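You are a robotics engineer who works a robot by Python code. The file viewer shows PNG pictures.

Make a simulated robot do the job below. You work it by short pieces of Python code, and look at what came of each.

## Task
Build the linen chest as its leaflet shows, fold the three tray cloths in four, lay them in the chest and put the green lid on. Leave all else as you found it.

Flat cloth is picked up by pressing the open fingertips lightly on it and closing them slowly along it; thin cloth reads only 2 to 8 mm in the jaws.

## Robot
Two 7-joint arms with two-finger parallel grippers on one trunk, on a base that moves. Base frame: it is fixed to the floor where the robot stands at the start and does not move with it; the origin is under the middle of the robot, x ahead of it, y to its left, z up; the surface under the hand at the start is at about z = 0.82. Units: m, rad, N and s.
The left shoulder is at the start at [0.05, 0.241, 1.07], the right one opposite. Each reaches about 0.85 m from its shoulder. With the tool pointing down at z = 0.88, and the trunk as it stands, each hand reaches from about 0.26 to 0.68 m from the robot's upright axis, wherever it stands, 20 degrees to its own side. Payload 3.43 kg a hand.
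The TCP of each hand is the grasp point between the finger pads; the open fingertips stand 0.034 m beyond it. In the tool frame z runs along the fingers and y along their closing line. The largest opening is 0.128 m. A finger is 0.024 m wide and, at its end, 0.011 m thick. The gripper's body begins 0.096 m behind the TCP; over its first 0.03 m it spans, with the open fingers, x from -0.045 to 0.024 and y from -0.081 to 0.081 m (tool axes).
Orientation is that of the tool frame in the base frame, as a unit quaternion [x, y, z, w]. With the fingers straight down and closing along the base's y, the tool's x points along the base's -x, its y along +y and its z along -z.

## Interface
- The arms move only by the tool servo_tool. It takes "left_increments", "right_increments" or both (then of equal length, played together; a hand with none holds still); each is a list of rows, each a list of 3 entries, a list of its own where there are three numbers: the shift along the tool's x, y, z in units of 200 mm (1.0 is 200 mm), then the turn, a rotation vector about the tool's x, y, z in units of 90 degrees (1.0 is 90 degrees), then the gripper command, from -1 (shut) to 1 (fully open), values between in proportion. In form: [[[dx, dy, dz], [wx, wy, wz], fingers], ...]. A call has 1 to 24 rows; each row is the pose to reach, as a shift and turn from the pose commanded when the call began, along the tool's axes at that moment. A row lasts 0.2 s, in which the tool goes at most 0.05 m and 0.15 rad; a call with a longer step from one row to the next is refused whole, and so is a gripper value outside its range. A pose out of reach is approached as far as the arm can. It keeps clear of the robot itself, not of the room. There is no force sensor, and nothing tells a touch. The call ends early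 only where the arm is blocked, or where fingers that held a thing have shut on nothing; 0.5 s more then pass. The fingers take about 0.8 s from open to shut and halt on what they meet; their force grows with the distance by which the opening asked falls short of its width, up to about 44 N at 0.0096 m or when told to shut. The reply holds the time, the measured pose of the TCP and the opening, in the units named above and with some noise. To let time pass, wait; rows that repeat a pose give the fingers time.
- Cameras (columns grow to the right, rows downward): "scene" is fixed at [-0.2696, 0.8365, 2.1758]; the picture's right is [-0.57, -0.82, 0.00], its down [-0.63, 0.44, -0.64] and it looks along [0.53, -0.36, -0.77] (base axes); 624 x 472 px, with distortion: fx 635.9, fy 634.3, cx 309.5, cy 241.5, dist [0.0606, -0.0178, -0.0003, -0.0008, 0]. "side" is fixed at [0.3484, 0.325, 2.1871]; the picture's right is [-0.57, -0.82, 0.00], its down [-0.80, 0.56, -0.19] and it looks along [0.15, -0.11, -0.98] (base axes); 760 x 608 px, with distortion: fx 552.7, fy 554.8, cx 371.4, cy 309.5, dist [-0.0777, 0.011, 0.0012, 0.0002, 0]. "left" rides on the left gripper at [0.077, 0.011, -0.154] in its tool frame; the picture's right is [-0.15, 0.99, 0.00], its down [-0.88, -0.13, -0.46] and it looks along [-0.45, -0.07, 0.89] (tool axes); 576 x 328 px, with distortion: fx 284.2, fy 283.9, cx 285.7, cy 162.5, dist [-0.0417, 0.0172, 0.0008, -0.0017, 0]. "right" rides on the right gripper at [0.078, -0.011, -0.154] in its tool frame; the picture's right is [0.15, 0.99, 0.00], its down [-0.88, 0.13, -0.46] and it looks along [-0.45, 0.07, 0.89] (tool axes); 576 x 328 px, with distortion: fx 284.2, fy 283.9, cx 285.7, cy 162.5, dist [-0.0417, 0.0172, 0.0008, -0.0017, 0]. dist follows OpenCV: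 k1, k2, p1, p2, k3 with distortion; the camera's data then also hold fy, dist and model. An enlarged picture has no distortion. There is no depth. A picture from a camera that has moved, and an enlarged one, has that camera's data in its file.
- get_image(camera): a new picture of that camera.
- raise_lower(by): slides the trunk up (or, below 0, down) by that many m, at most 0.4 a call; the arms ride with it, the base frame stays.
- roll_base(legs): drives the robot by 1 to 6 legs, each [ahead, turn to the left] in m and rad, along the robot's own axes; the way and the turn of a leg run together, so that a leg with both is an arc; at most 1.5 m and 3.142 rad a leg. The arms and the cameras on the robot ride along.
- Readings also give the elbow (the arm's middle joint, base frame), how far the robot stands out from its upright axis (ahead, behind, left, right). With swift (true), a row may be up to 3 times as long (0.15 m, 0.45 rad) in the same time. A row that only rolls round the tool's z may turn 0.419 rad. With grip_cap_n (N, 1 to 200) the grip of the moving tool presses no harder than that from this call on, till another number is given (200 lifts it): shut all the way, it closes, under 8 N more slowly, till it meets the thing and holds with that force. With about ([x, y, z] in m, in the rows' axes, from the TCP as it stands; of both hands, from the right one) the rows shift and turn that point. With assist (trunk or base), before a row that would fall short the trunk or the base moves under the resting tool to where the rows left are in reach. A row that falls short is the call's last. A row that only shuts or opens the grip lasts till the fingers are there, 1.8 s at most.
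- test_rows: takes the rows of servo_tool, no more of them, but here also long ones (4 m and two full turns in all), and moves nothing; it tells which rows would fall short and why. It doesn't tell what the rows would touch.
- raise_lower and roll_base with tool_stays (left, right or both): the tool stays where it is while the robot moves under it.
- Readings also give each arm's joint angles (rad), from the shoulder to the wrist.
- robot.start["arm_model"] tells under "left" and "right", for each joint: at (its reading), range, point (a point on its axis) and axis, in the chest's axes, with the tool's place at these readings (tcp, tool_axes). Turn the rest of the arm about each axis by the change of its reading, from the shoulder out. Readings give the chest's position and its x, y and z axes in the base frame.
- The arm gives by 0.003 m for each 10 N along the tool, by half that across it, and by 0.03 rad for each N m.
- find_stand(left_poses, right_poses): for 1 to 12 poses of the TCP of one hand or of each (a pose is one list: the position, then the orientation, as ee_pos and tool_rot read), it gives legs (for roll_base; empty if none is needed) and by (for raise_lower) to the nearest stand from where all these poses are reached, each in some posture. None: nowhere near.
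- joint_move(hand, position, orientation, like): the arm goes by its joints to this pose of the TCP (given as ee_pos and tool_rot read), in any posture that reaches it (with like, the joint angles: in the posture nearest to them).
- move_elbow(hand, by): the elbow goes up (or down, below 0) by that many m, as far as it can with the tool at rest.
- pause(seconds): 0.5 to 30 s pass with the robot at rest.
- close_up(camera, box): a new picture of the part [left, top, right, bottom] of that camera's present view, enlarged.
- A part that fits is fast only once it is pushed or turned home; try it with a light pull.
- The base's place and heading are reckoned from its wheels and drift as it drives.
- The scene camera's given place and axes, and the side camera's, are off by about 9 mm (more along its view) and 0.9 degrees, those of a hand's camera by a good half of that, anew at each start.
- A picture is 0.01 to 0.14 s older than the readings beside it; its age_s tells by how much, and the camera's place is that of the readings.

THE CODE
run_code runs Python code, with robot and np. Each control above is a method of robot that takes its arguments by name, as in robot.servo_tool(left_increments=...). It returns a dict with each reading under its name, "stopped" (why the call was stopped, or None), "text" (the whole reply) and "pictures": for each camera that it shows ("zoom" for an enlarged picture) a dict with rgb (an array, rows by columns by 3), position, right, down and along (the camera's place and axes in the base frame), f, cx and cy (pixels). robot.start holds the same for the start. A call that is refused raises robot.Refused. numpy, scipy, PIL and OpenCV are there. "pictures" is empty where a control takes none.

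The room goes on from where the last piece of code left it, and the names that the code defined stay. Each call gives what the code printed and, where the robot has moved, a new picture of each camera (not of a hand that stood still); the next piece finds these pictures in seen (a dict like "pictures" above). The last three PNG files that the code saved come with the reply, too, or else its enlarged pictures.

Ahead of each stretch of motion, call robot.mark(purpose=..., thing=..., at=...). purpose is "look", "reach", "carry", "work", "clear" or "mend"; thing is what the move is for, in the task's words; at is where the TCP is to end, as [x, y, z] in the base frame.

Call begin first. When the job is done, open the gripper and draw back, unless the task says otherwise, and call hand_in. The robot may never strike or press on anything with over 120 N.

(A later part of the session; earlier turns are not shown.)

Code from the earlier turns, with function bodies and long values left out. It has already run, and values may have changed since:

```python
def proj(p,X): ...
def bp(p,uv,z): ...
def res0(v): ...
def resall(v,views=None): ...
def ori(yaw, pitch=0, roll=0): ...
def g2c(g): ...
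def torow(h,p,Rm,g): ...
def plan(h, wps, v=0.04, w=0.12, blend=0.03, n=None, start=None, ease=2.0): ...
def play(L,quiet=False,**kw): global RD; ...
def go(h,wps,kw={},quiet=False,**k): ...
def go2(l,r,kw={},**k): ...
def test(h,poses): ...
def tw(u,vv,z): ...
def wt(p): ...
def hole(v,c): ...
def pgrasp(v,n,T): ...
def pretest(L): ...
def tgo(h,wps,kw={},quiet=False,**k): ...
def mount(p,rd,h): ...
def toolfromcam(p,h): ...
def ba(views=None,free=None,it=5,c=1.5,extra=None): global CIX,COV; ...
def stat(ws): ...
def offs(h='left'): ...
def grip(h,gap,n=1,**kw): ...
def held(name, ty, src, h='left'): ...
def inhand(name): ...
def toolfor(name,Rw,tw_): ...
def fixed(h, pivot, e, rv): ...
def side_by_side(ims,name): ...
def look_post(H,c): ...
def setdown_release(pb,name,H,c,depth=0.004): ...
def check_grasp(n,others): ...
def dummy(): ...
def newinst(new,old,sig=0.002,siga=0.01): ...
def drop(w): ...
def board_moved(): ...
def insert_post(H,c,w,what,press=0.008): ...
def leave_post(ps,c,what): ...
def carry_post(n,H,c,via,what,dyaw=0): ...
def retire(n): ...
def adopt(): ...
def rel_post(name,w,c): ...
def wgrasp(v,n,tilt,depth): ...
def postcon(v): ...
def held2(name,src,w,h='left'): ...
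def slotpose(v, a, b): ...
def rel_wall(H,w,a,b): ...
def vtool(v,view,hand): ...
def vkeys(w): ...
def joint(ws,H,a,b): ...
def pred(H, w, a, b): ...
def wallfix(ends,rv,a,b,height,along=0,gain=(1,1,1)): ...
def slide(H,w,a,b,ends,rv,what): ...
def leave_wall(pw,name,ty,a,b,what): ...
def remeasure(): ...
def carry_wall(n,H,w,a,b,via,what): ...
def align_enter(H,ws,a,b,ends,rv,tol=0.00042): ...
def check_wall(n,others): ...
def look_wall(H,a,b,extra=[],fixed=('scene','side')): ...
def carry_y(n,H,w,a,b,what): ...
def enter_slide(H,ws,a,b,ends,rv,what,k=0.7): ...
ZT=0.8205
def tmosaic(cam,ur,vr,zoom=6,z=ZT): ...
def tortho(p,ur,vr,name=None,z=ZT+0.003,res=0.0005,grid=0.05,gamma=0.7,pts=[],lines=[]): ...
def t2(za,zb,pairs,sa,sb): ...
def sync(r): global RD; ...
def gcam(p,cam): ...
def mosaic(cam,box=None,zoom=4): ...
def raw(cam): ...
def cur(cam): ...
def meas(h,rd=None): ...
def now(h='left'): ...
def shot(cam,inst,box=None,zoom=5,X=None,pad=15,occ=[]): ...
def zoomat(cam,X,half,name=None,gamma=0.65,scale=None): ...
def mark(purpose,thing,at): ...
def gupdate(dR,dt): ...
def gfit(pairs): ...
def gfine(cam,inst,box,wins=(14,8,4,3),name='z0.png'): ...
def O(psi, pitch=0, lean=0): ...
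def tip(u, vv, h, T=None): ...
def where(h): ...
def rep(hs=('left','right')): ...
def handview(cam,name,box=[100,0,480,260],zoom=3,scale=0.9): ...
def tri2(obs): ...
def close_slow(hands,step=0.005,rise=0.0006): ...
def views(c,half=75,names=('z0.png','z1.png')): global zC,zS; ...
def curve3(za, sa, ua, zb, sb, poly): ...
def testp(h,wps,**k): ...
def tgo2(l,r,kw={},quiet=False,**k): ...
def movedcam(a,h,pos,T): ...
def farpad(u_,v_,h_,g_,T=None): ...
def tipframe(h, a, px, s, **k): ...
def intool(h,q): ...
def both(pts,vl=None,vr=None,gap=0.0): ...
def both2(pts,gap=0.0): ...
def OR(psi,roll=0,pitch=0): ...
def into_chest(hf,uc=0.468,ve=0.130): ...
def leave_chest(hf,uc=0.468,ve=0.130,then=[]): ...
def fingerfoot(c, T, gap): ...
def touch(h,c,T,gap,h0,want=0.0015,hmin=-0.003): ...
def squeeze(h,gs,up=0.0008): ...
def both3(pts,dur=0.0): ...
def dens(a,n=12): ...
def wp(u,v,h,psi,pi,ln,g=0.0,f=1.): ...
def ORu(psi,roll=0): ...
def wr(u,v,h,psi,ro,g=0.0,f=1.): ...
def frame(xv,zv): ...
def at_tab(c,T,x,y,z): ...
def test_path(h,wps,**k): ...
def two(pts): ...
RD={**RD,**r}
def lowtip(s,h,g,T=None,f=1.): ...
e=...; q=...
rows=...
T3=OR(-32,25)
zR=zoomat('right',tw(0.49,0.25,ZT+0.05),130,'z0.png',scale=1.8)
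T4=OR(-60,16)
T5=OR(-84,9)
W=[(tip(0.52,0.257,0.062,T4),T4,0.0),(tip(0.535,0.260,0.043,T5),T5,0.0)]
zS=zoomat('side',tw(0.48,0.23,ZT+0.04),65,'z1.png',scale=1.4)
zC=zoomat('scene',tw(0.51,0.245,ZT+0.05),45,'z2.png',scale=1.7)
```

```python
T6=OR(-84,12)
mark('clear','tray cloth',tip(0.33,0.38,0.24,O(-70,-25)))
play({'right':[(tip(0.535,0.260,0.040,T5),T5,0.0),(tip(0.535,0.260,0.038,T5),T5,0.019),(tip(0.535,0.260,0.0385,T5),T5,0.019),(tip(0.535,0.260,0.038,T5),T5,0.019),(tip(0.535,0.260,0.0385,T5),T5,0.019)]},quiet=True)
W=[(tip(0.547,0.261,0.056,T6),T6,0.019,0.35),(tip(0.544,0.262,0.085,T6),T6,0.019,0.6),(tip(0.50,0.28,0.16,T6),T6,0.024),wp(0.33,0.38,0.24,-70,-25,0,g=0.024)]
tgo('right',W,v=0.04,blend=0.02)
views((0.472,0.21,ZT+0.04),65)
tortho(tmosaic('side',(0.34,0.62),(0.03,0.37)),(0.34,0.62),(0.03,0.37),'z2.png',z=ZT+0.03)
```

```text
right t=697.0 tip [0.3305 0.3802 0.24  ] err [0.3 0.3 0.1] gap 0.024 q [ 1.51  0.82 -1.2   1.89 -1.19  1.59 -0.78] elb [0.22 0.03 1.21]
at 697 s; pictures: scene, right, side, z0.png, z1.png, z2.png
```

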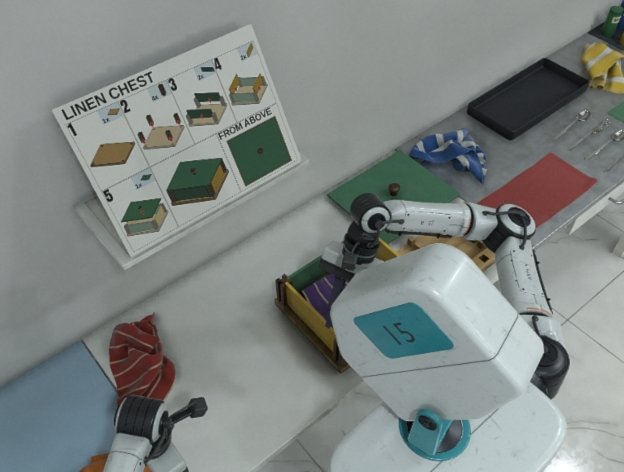

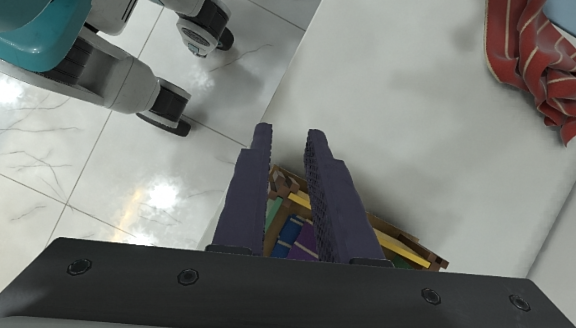

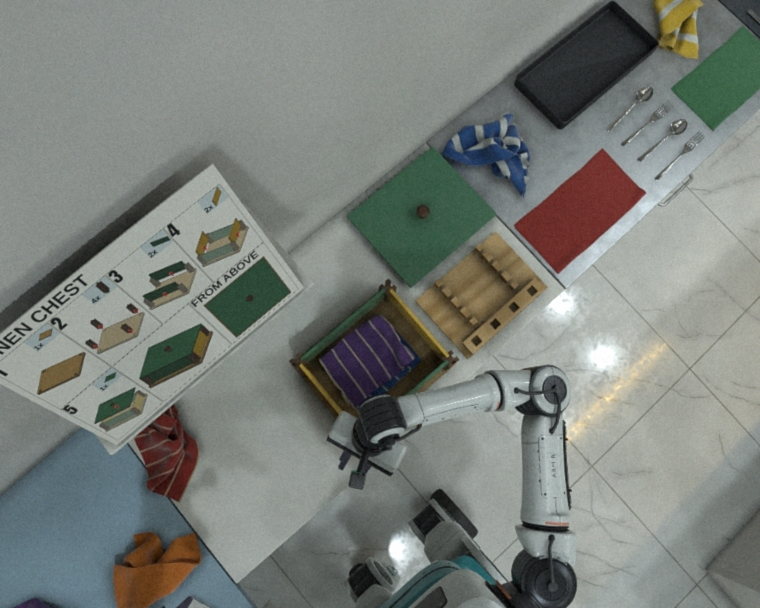

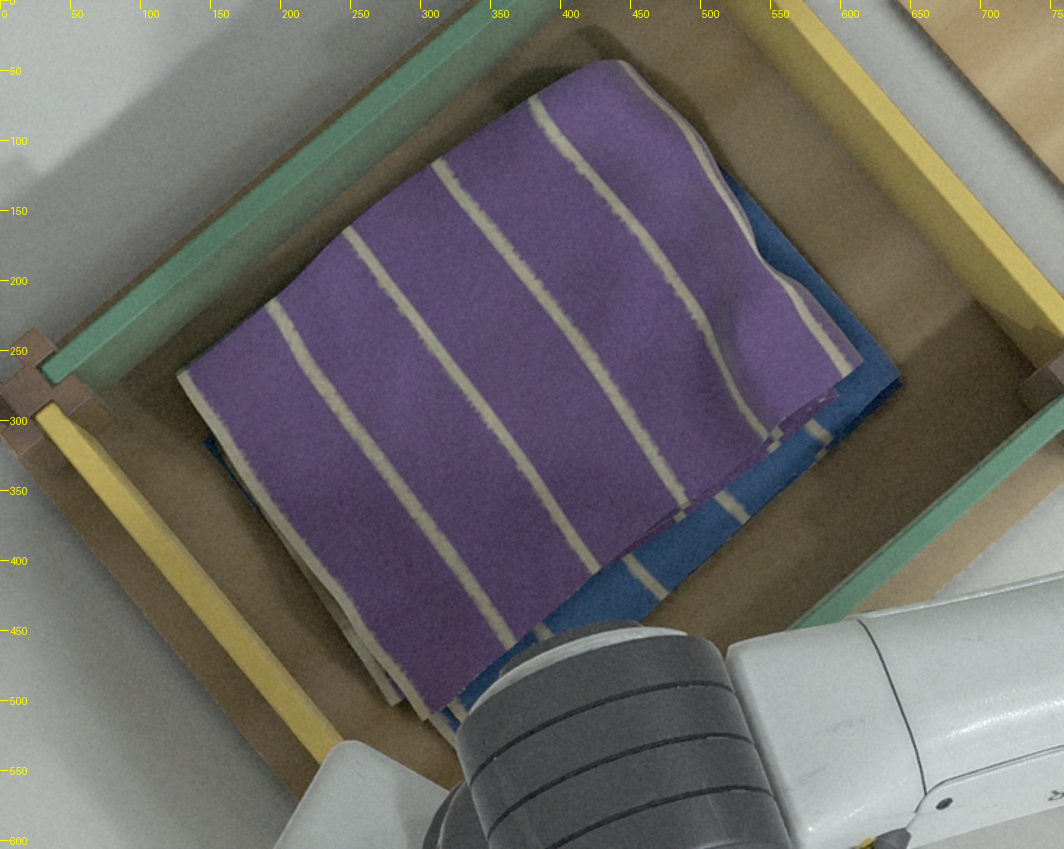

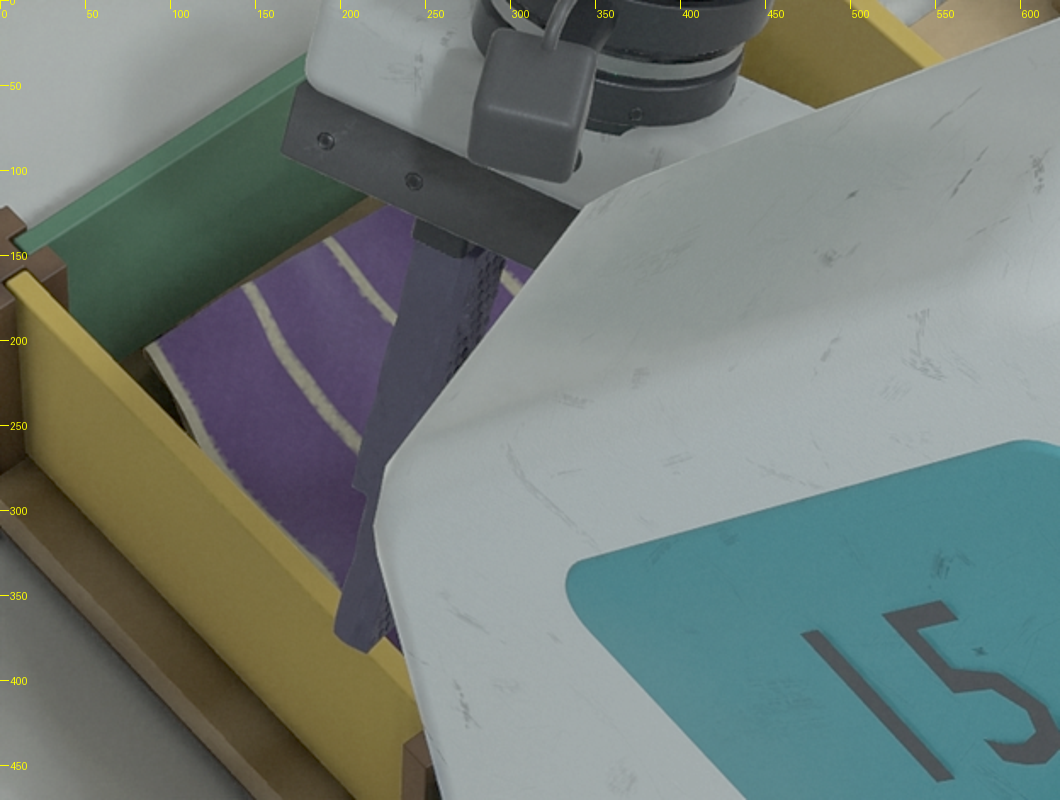

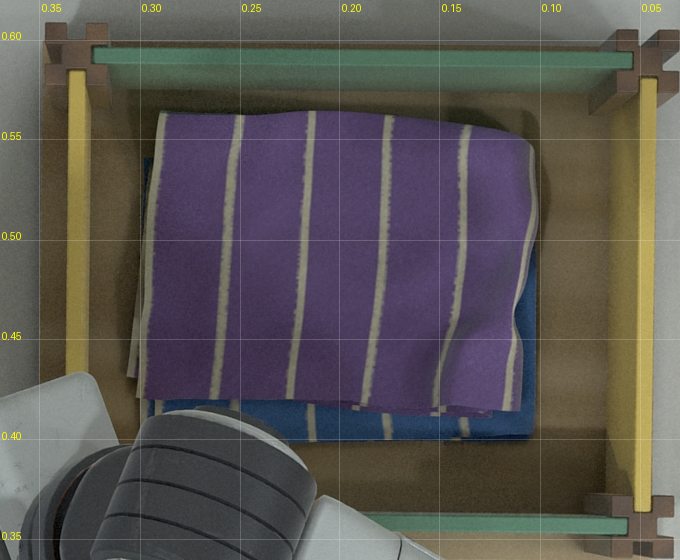

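```python
tortho(tmosaic('side',(0.48,0.84),(0.56,0.86)),(0.48,0.84),(0.56,0.86),'z2.png',z=ZT+0.002)
views((0.62,0.71,ZT+0.01),60)
```

```text
at 697 s; pictures: z2.png, z0.png, z1.png
```

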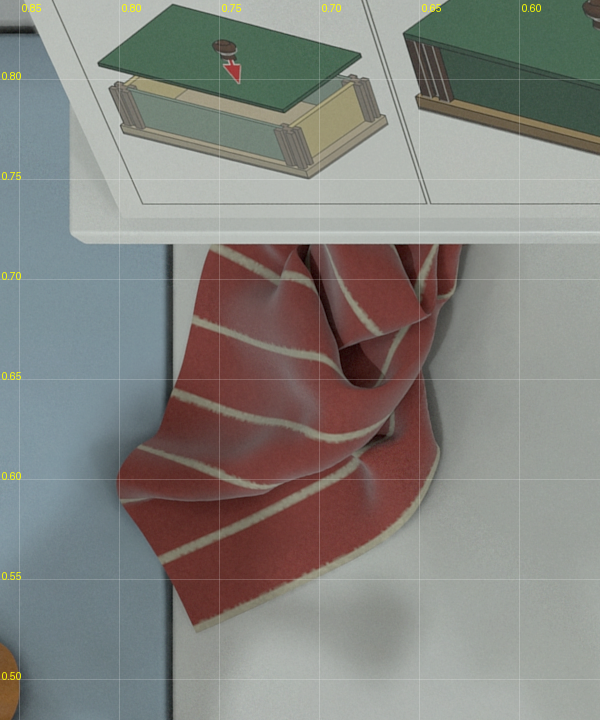

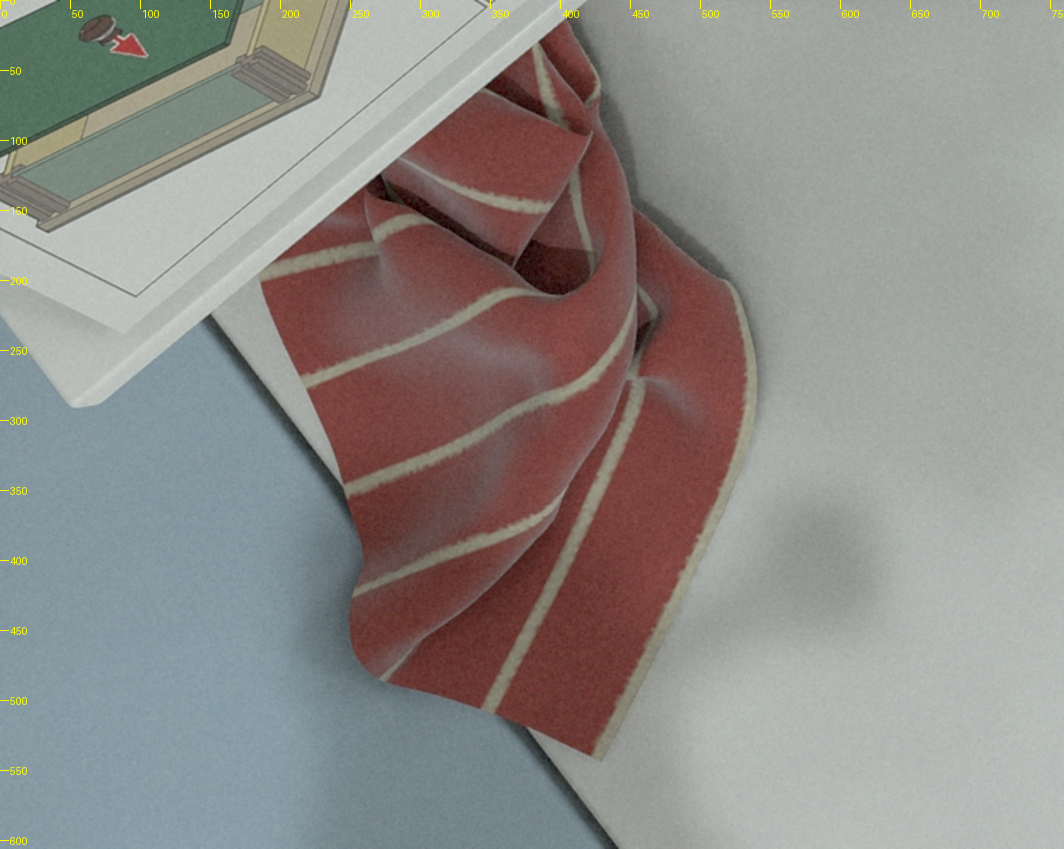

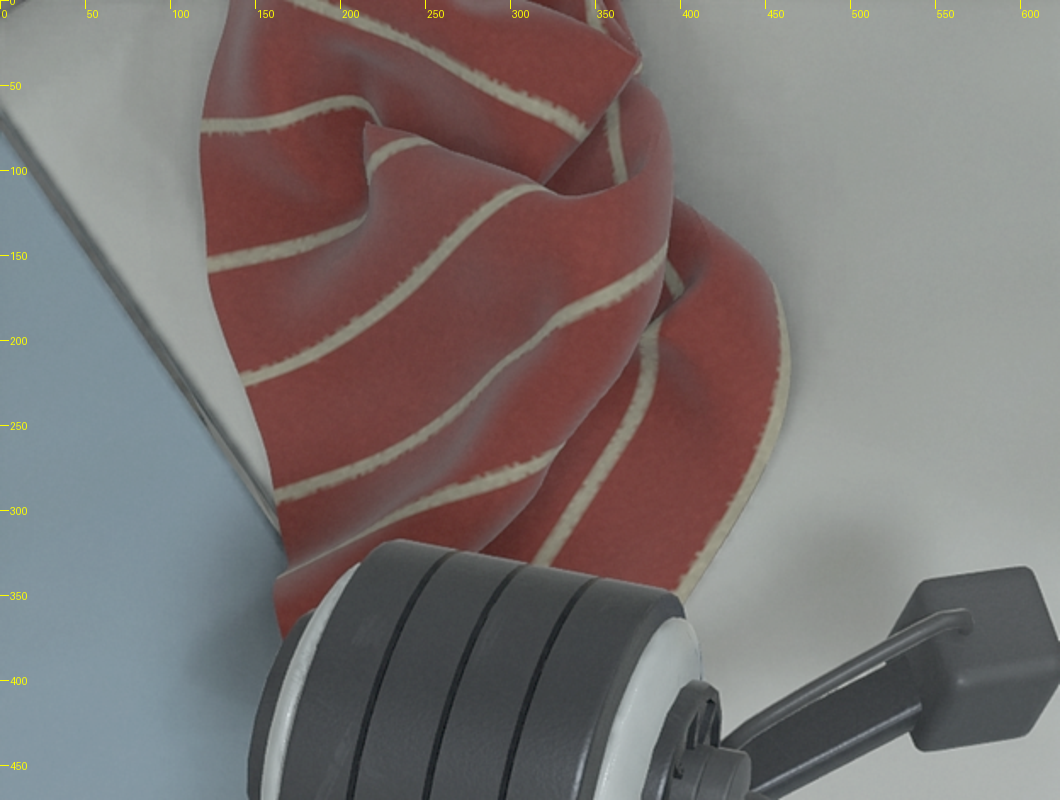

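```python
zL=zoomat('left',tw(0.48,0.77,ZT),70,'z0.png',scale=1.8)
zS=zoomat('side',tw(0.48,0.78,ZT),45,'z1.png',scale=1.4)
```

```text
at 697 s; pictures: z0.png, z1.png
```

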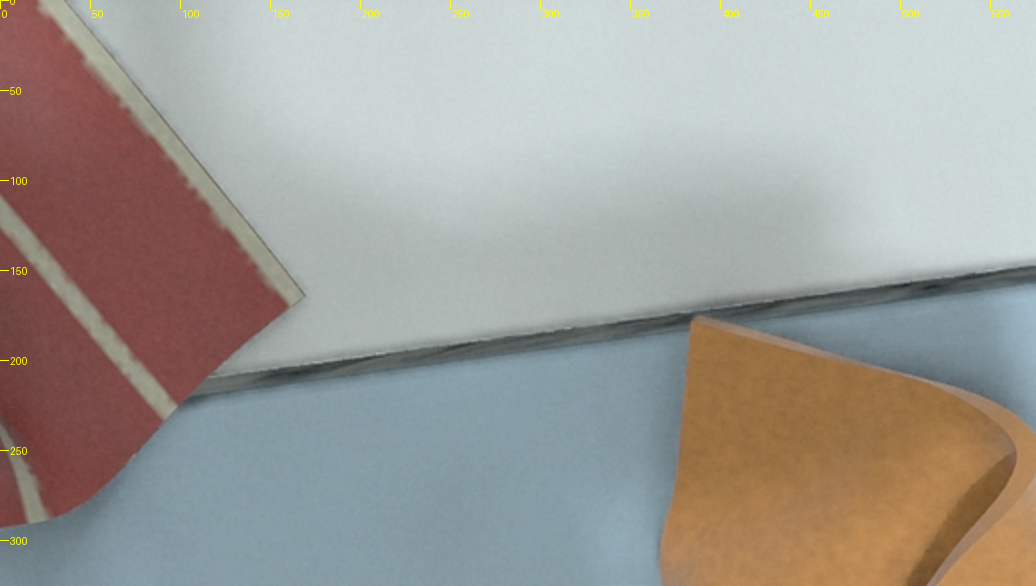

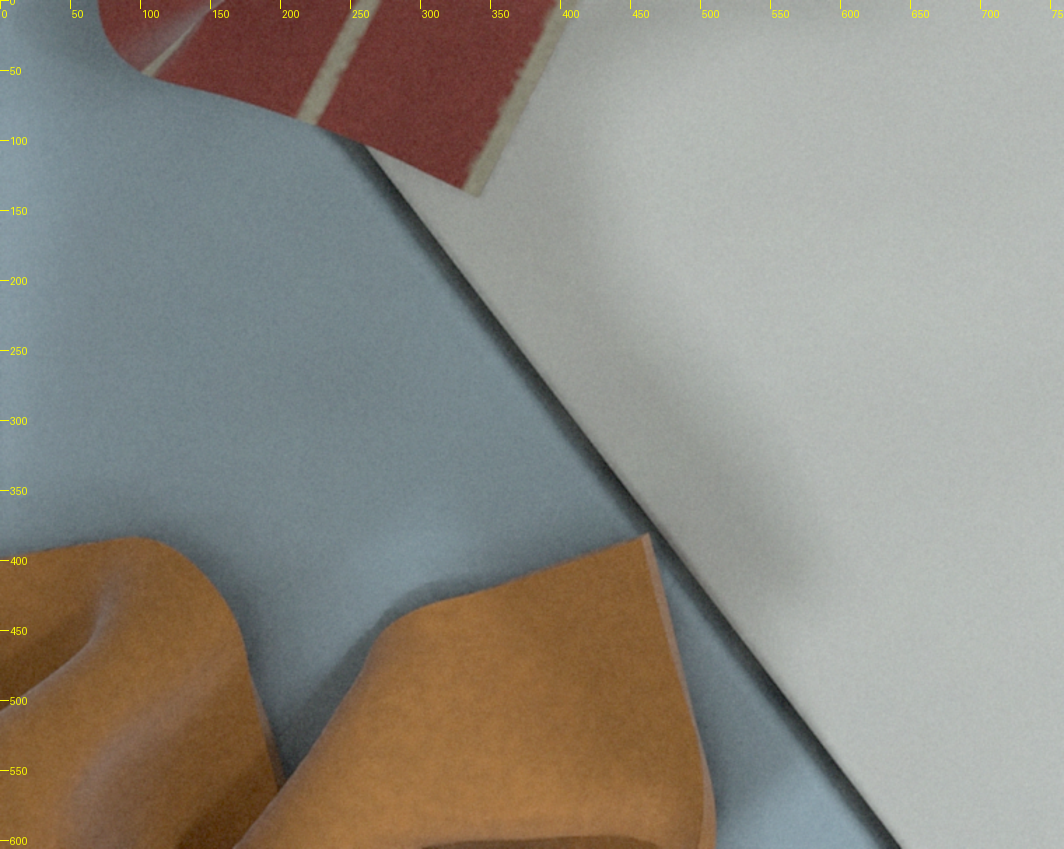

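```python
print('S_r',tri2([(zL,(304,296),1.8),(zS,(480,197),1.4)]))
print('stripe1 end',tri2([(zL,(172,414),1.8),(zS,(307,121),1.4)]))
print('stripe2 end',tri2([(zL,(38,521),1.8),(zS,(148,75),1.4)]))
print('orange corner',tri2([(zL,(698,319),1.8),(zS,(645,536),1.4)]))
for z_,p_,s_ in [(zL,(304,296),1.8),(zL,(215,375),1.8),(zL,(172,414),1.8),(zL,(65,0),1.8),(zS,(480,197),1.4),(zS,(368,147),1.4),(zS,(307,121),1.4),(zS,(565,25),1.4),(zL,(500,336),1.8),(zL,(500,355),1.8),(zS,(508,350),1.4),(zS,(497,355),1.4)]:
    print(p_,wt(bp(z_,(np.array([p_])+.5)/s_-.5,ZT+0.001)[0]).round(4))
```

```text
S_r (array([ 0.5242,  0.7639, -0.0027]), [0.0007, 0.0007])
stripe1 end (array([ 0.5605,  0.7823, -0.0028]), [0.0007, 0.0007])
stripe2 end (array([0.5881, 0.7971, 0.01  ]), [0.0005, 0.0005])
orange corner (array([ 0.4472,  0.7778, -0.0003]), [0.0005, 0.0005])
(304, 296) [0.5223 0.7642 0.8215]
(215, 375) [0.5461 0.7761 0.8215]
(172, 414) [0.5581 0.7823 0.8215]
(65, 0) [0.5471 0.709  0.8215]
(480, 197) [0.5235 0.7619 0.8215]
(368, 147) [0.5471 0.7736 0.8215]
(307, 121) [0.5598 0.7802 0.8215]
(565, 25) [0.5395 0.7272 0.8215]
(500, 336) [0.4864 0.7762 0.8215]
(500, 355) [0.4876 0.7796 0.8215]
(508, 350) [0.4952 0.776  0.8215]
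(497, 355) [0.4959 0.7784 0.8215]
at 697 s; pictures: none, as the robot has not moved
```

```python
Sr=np.array([0.523,0.763]);e1=np.array([0.897,0.442]);e2=np.array([0.41,-0.912])
cr=Sr+0.015*e1+0.024*e2;Tr=O(205)
W=[wp(0.47,0.765,0.11,170,0,2,g=0.036),wp(*cr,0.045,205,0,0,g=0.036),wp(*cr,0.014,205,0,0,g=0.036,f=0.6)]
mark('reach','tray cloth',tip(*cr,0,Tr))
x=test_path('left',W,v=0.04,w=0.14)
if pretest({'left':x}): play({'left':x})
zL=zoomat('left',tw(*cr,ZT),100,'z0.png',scale=1.8)
zS=zoomat('side',tw(*cr,ZT+0.01),45,'z1.png',scale=1.4)
for p_ in []: pass
```

```text
18 every row is in reach
left t=701.0 tip [0.5453 0.7475 0.0128] err [-0.9 -0.2 -1.2] gap 0.0376 q [ 1.52  0.44 -1.94  0.87 -1.35  1.25  0.84] elb [0.27 0.84 1.19]
at 701 s; pictures: scene, left, side, z0.png, z1.png
```

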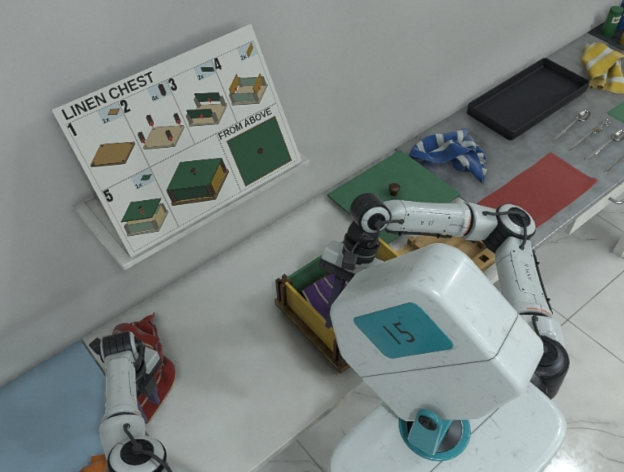

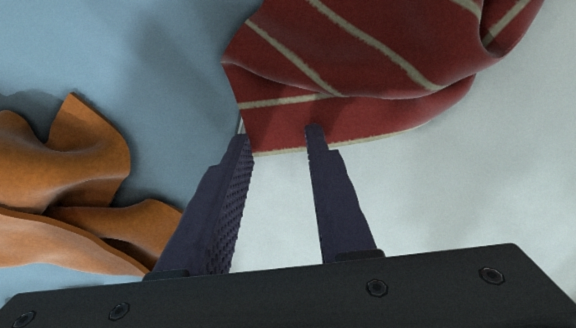

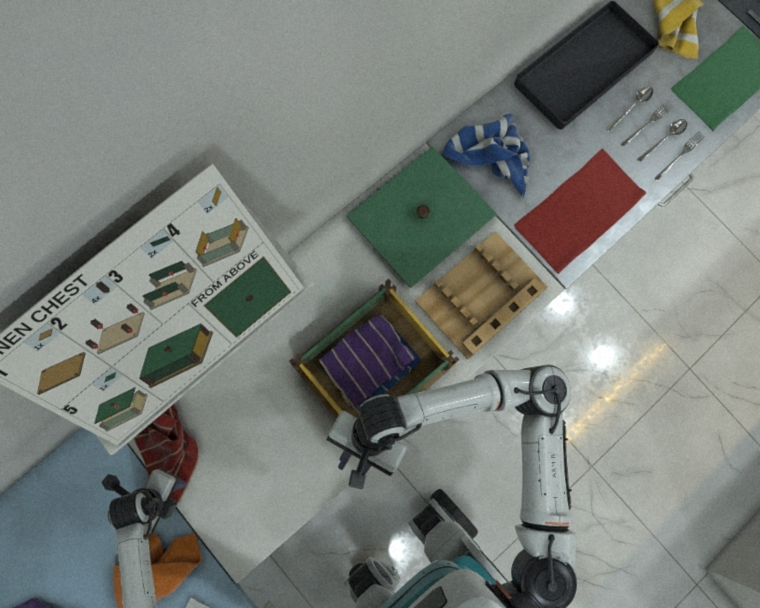

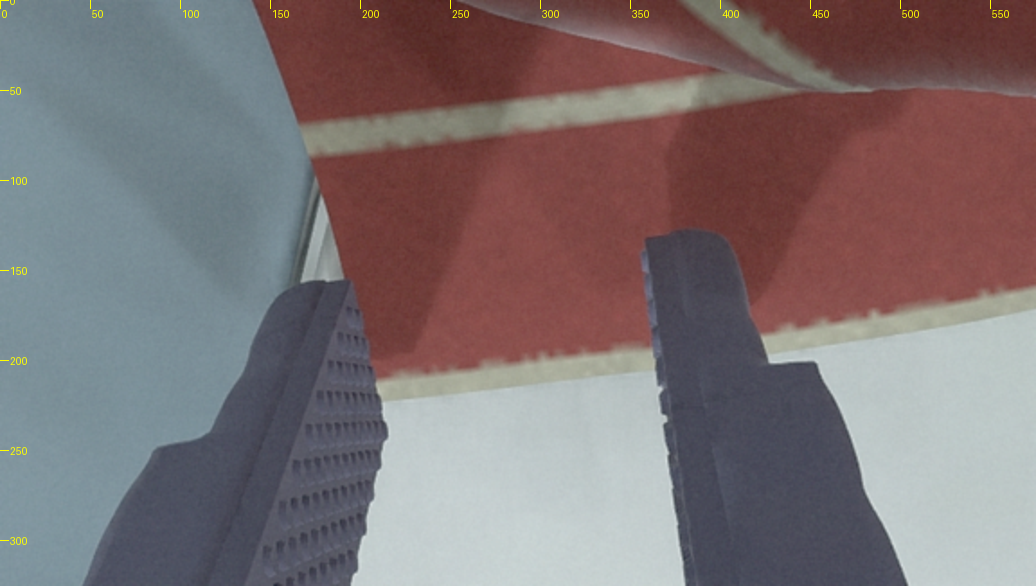

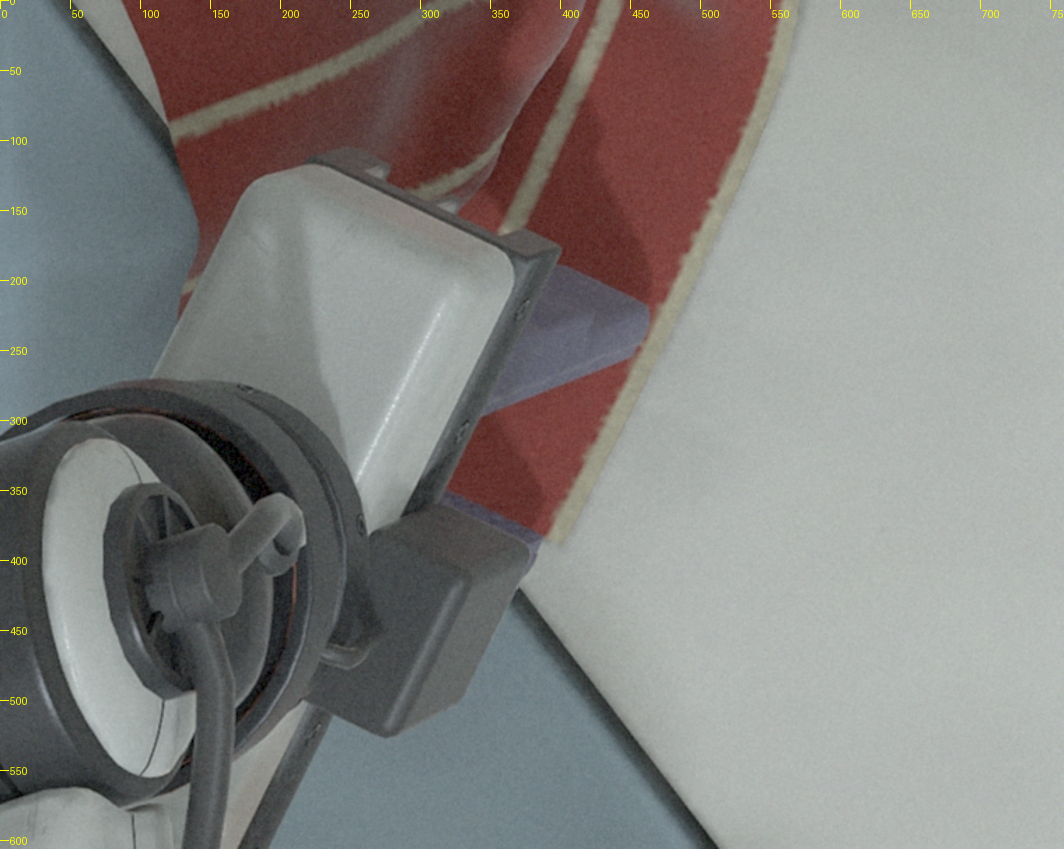

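```python
for p_ in [(253,0),(310,160),(343,275),(390,401),(640,372),(1030,313),(307,140),(700,92)]:
    q=wt(bp(zL,(np.array([p_])+.5)/1.8-.5,ZT+0.001)[0]);q[2]-=ZT;print(p_,q.round(4),intool('left',q))
p,T=meas('left')
print([((proj(zL,[p+T@np.array([x_,y_,0.034])])[0]+.5)*1.8).round(0).tolist() for x_,y_ in [(0.012,0.0188),(0.012,-0.0188),(-0.012,-0.0188)]])
```

```text
(253, 0) [0.5762 0.7919 0.001 ] [ 0.047  -0.027   0.0116]
(310, 160) [0.5576 0.7804 0.001 ] [ 0.0252 -0.0245  0.0117]
(343, 275) [0.5426 0.7724 0.001 ] [ 0.0082 -0.0237  0.0117]
(390, 401) [0.5253 0.7613 0.001 ] [-0.0122 -0.0211  0.0118]
(640, 372) [0.5403 0.7276 0.001 ] [-0.0129  0.0159  0.0119]
(1030, 313) [0.5651 0.6773 0.001 ] [-0.012   0.0719  0.0119]
(307, 140) [0.5602 0.7813 0.001 ] [ 0.028  -0.0243  0.0117]
(700, 92) [0.5815 0.7328 0.001 ] [0.0265 0.0287 0.0117]
[[644.0, 236.0], [362.0, 276.0], [397.0, 435.0]]
at 701 s; pictures: none, as the robot has not moved
```

```python
cr2=cr+0.003*e2+0.002*e1
hh=touch('left',cr2,Tr,0.036,0.0,want=0.0015)
```

```text
0.0 [-1.58 -0.08  0.53]
-0.001 [-1.53 -0.18  1.38]
at 703 s; pictures: scene, left, side
```

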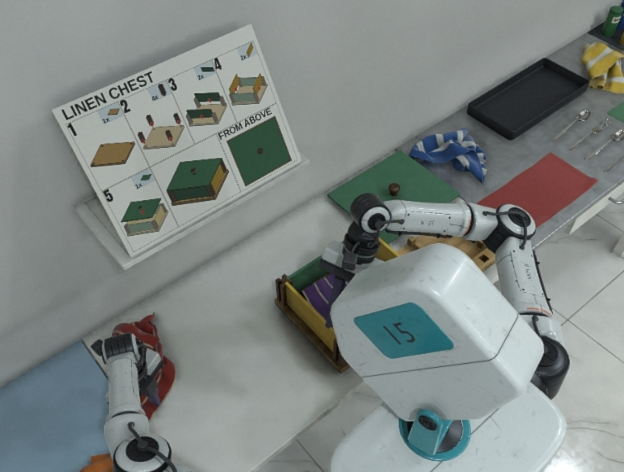

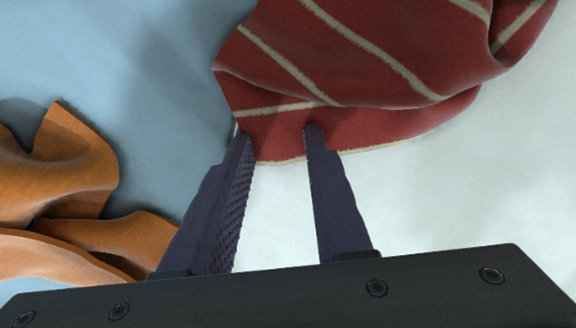

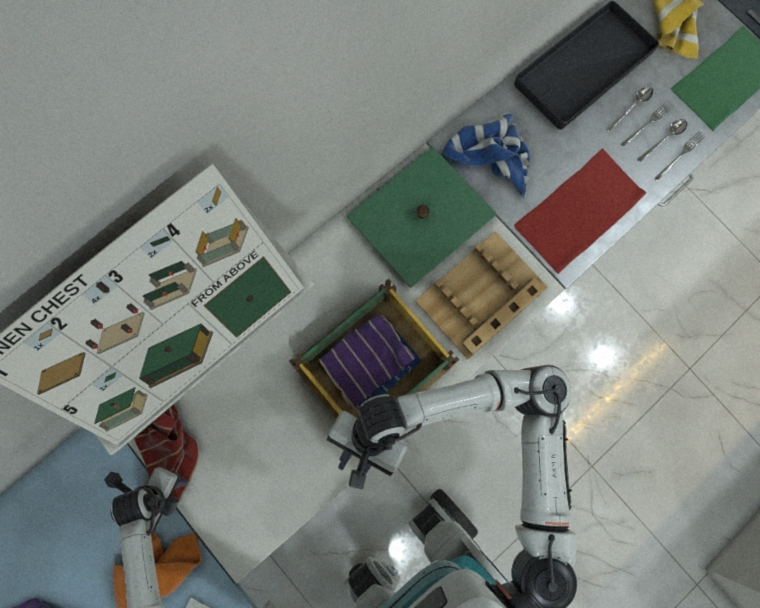

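```python
squeeze('left',[0.032,0.028,0.024,0.020,0.016,0.016])
zL=zoomat('left',tw(*cr2,ZT),100,'z0.png',scale=1.8)
zS=zoomat('side',tw(*cr2,ZT+0.01),35,'z1.png',scale=1.4)
```

```text
left t=705.5 tip [0.549  0.7451 0.0006] err [-0.4 -0.8  1.3] gap 0.0158 q [ 1.49  0.41 -1.93  0.83 -1.35  1.23  0.82] elb [0.28 0.83 1.18]
at 706 s; pictures: scene, left, side, z0.png, z1.png
```

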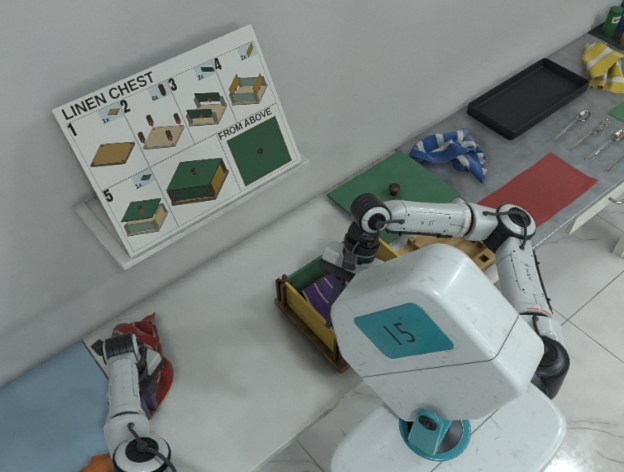

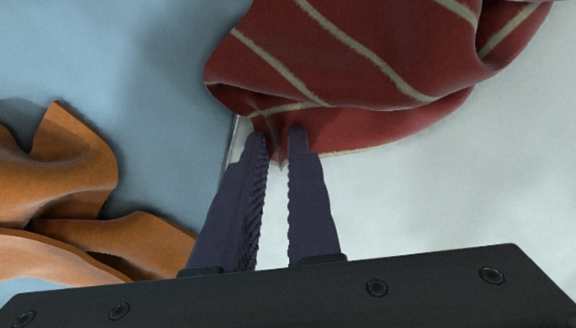

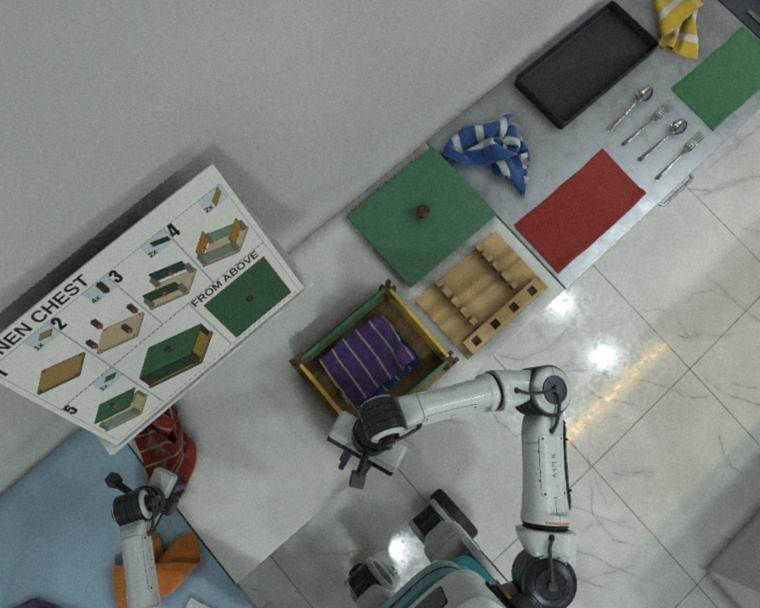

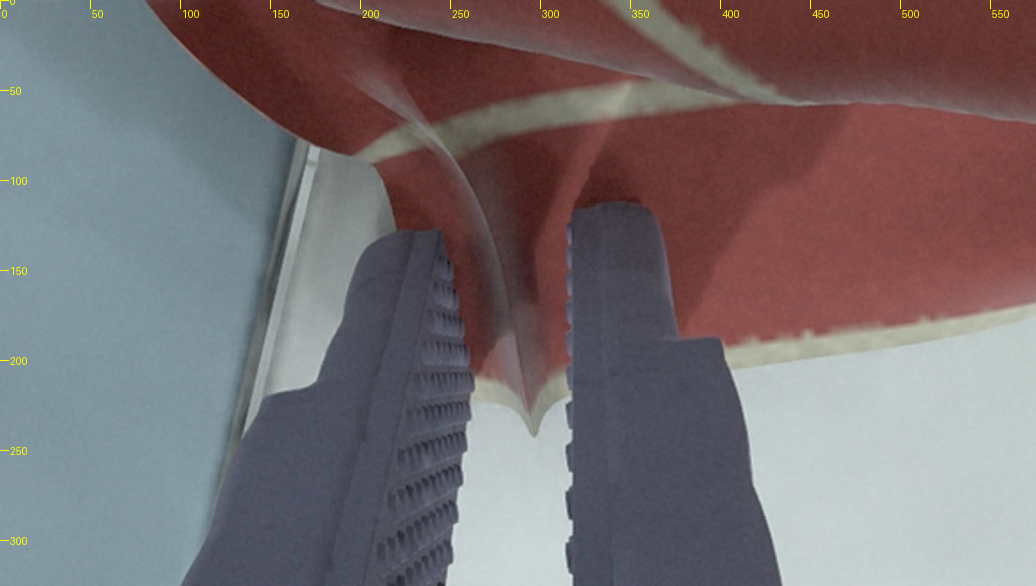

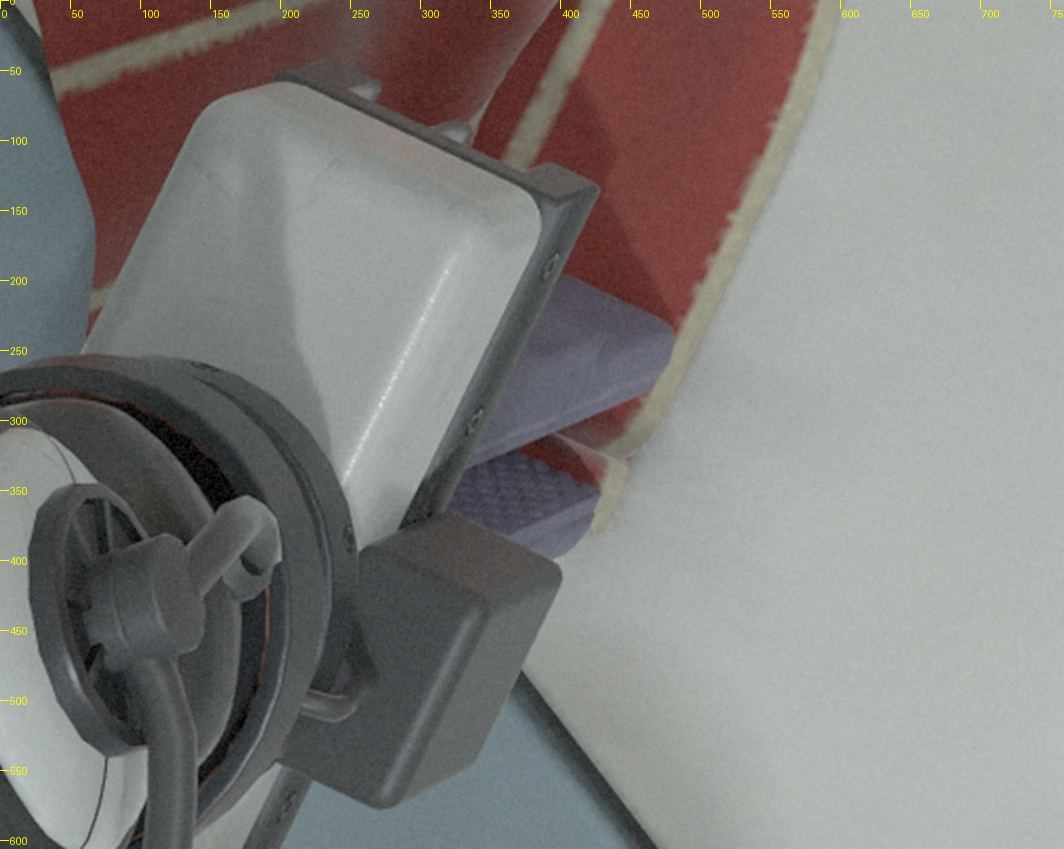

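```python
squeeze('left',[0.012,0.008,0.004,0.0,0.0],up=0.0008)
W=[wp(0.546,0.74,0.03,205,0,0),wp(0.535,0.715,0.09,200,0,3)]
mark('work','tray cloth',tip(0.43,0.63,0.49,O(120,20)))
tgo('left',W,v=0.028)
zL=zoomat('left',tw(0.535,0.715,ZT+0.09),120,'z0.png',scale=1.8)
views((0.57,0.715,ZT+0.05),60,('z1.png','z2.png'))
```

```text
left t=708.7 tip [0.5482 0.7456 0.0006] err [-1.1 -0.2  0.5] gap 0.0019 q [ 1.49  0.41 -1.93  0.82 -1.35  1.24  0.82] elb [0.28 0.83 1.18]
left t=710.2 tip [0.5344 0.7144 0.0894] err [-0.6 -0.6 -0.6] gap 0.0019 q [ 1.7   0.51 -1.94  1.15 -1.37  1.3   0.95] elb [0.27 0.86 1.24]
at 710 s; pictures: scene, left, side, z0.png, z1.png, z2.png
```

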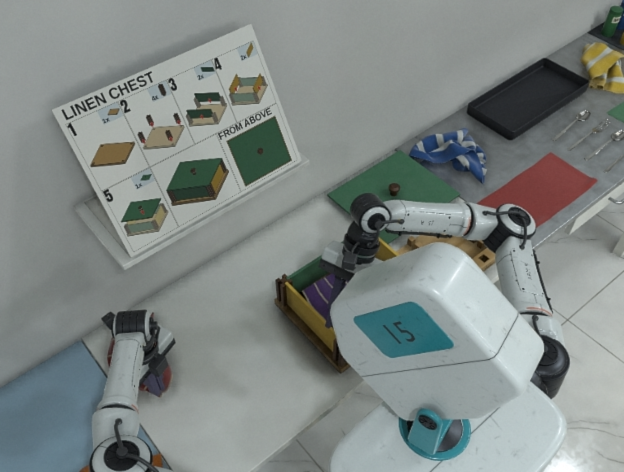

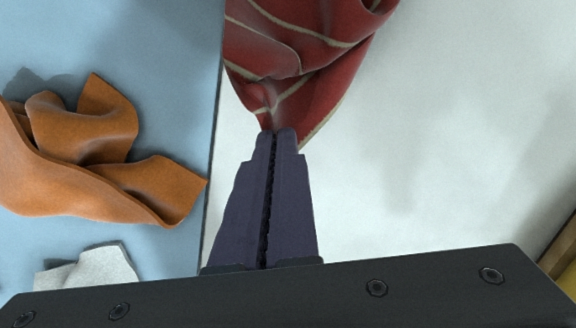

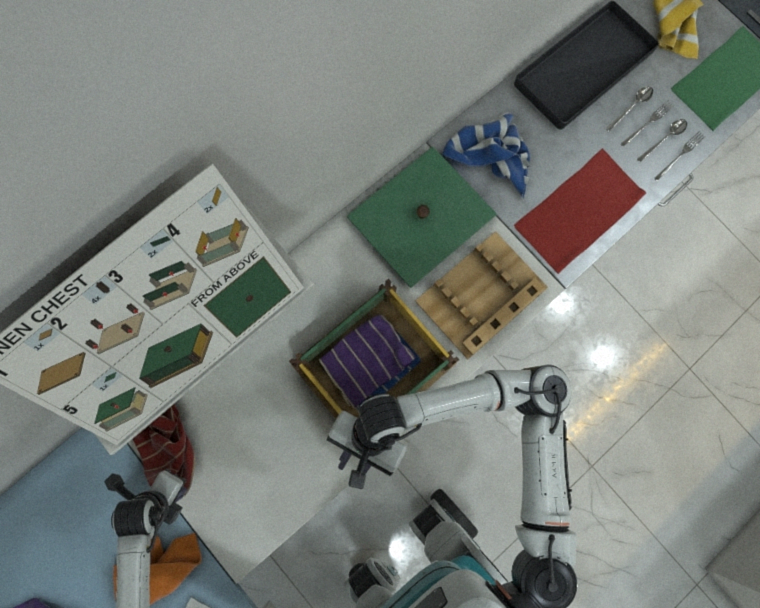

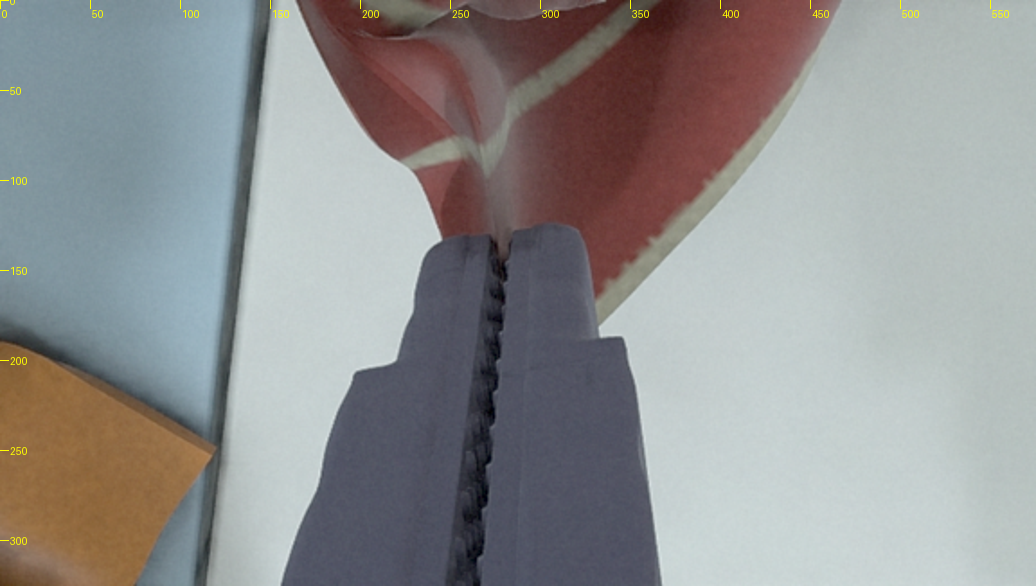

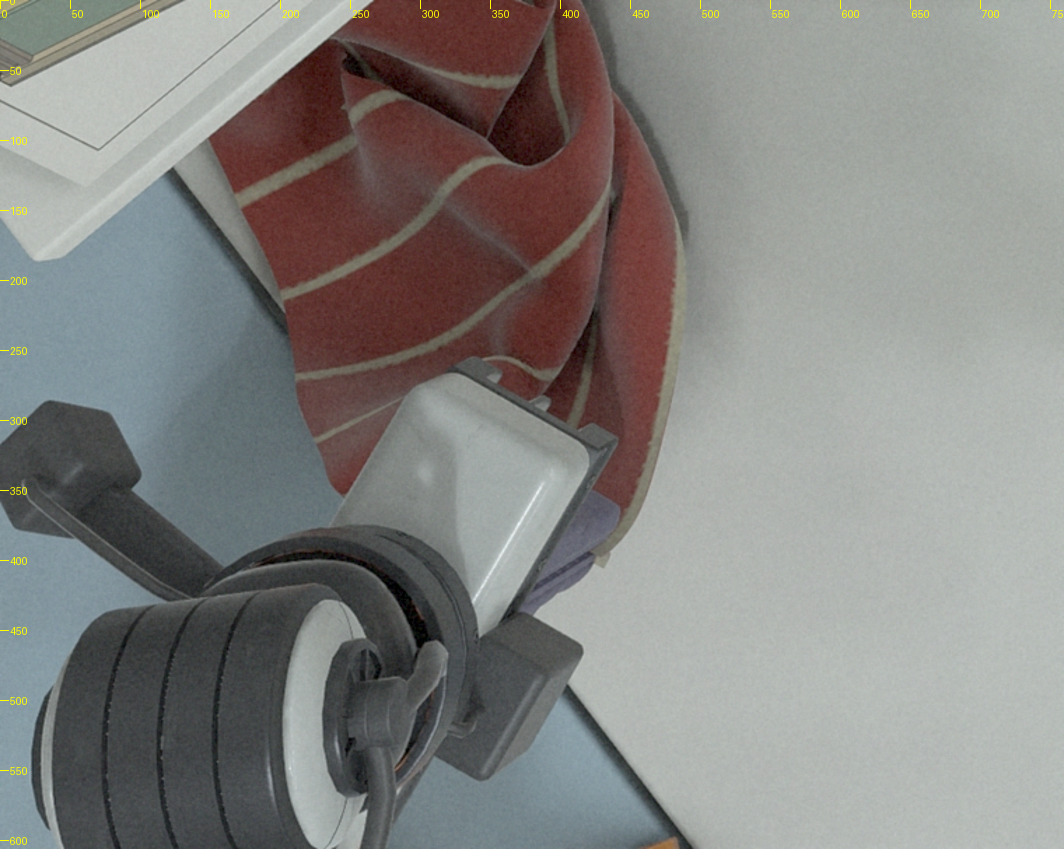

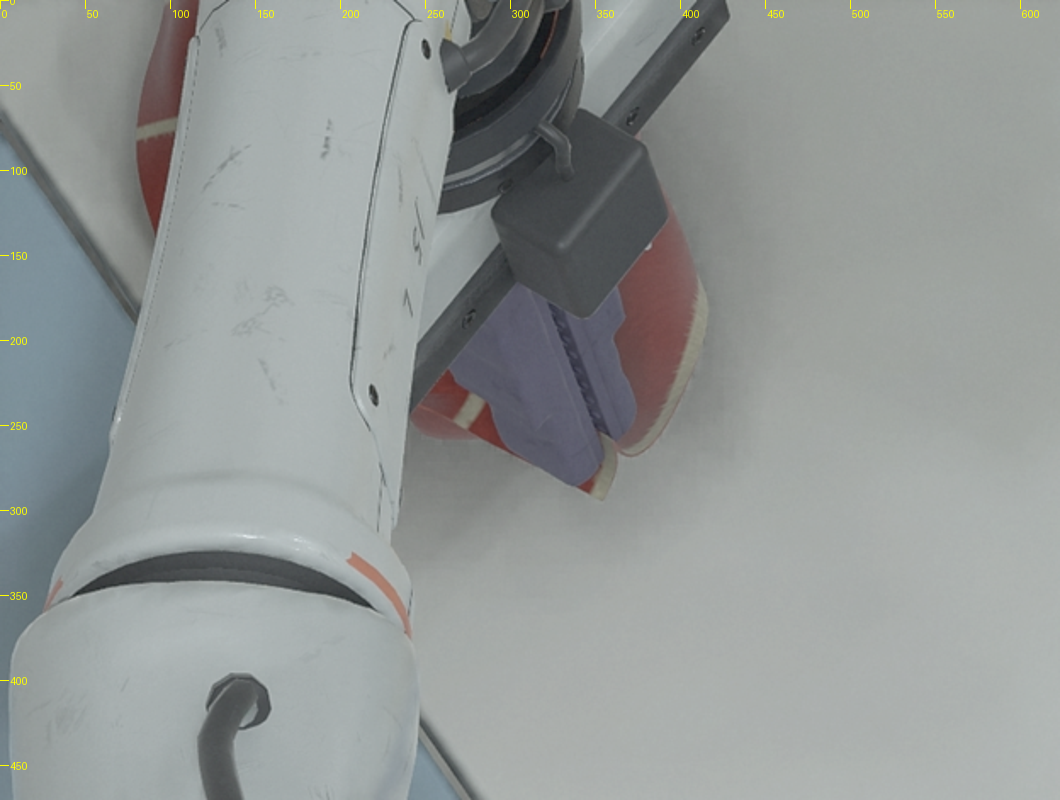

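```python
W=[wp(0.49,0.66,0.20,185,0,6),wp(0.40,0.62,0.35,160,0,12),wp(0.39,0.62,0.42,140,0,16,f=0.8),wp(0.42,0.63,0.485,125,0,22,f=0.6)]
x=test_path('left',W,v=0.04,w=0.12,blend=0.04)
if pretest({'left':x}):
    play({'left':x});r=robot.pause(seconds=2.0);RD={**RD,**r}
views((0.43,0.63,ZT+0.24),110)
```

```text
17 every row is in reach
left t=714.2 tip [0.42   0.6305 0.4847] err [ 0.1  0.7 -0.2] gap 0.0019 q [ 2.35  0.51 -1.53  1.44 -1.25  1.83  0.02] elb [0.19 0.86 1.41]
at 718 s; pictures: scene, left, side, z0.png, z1.png
```

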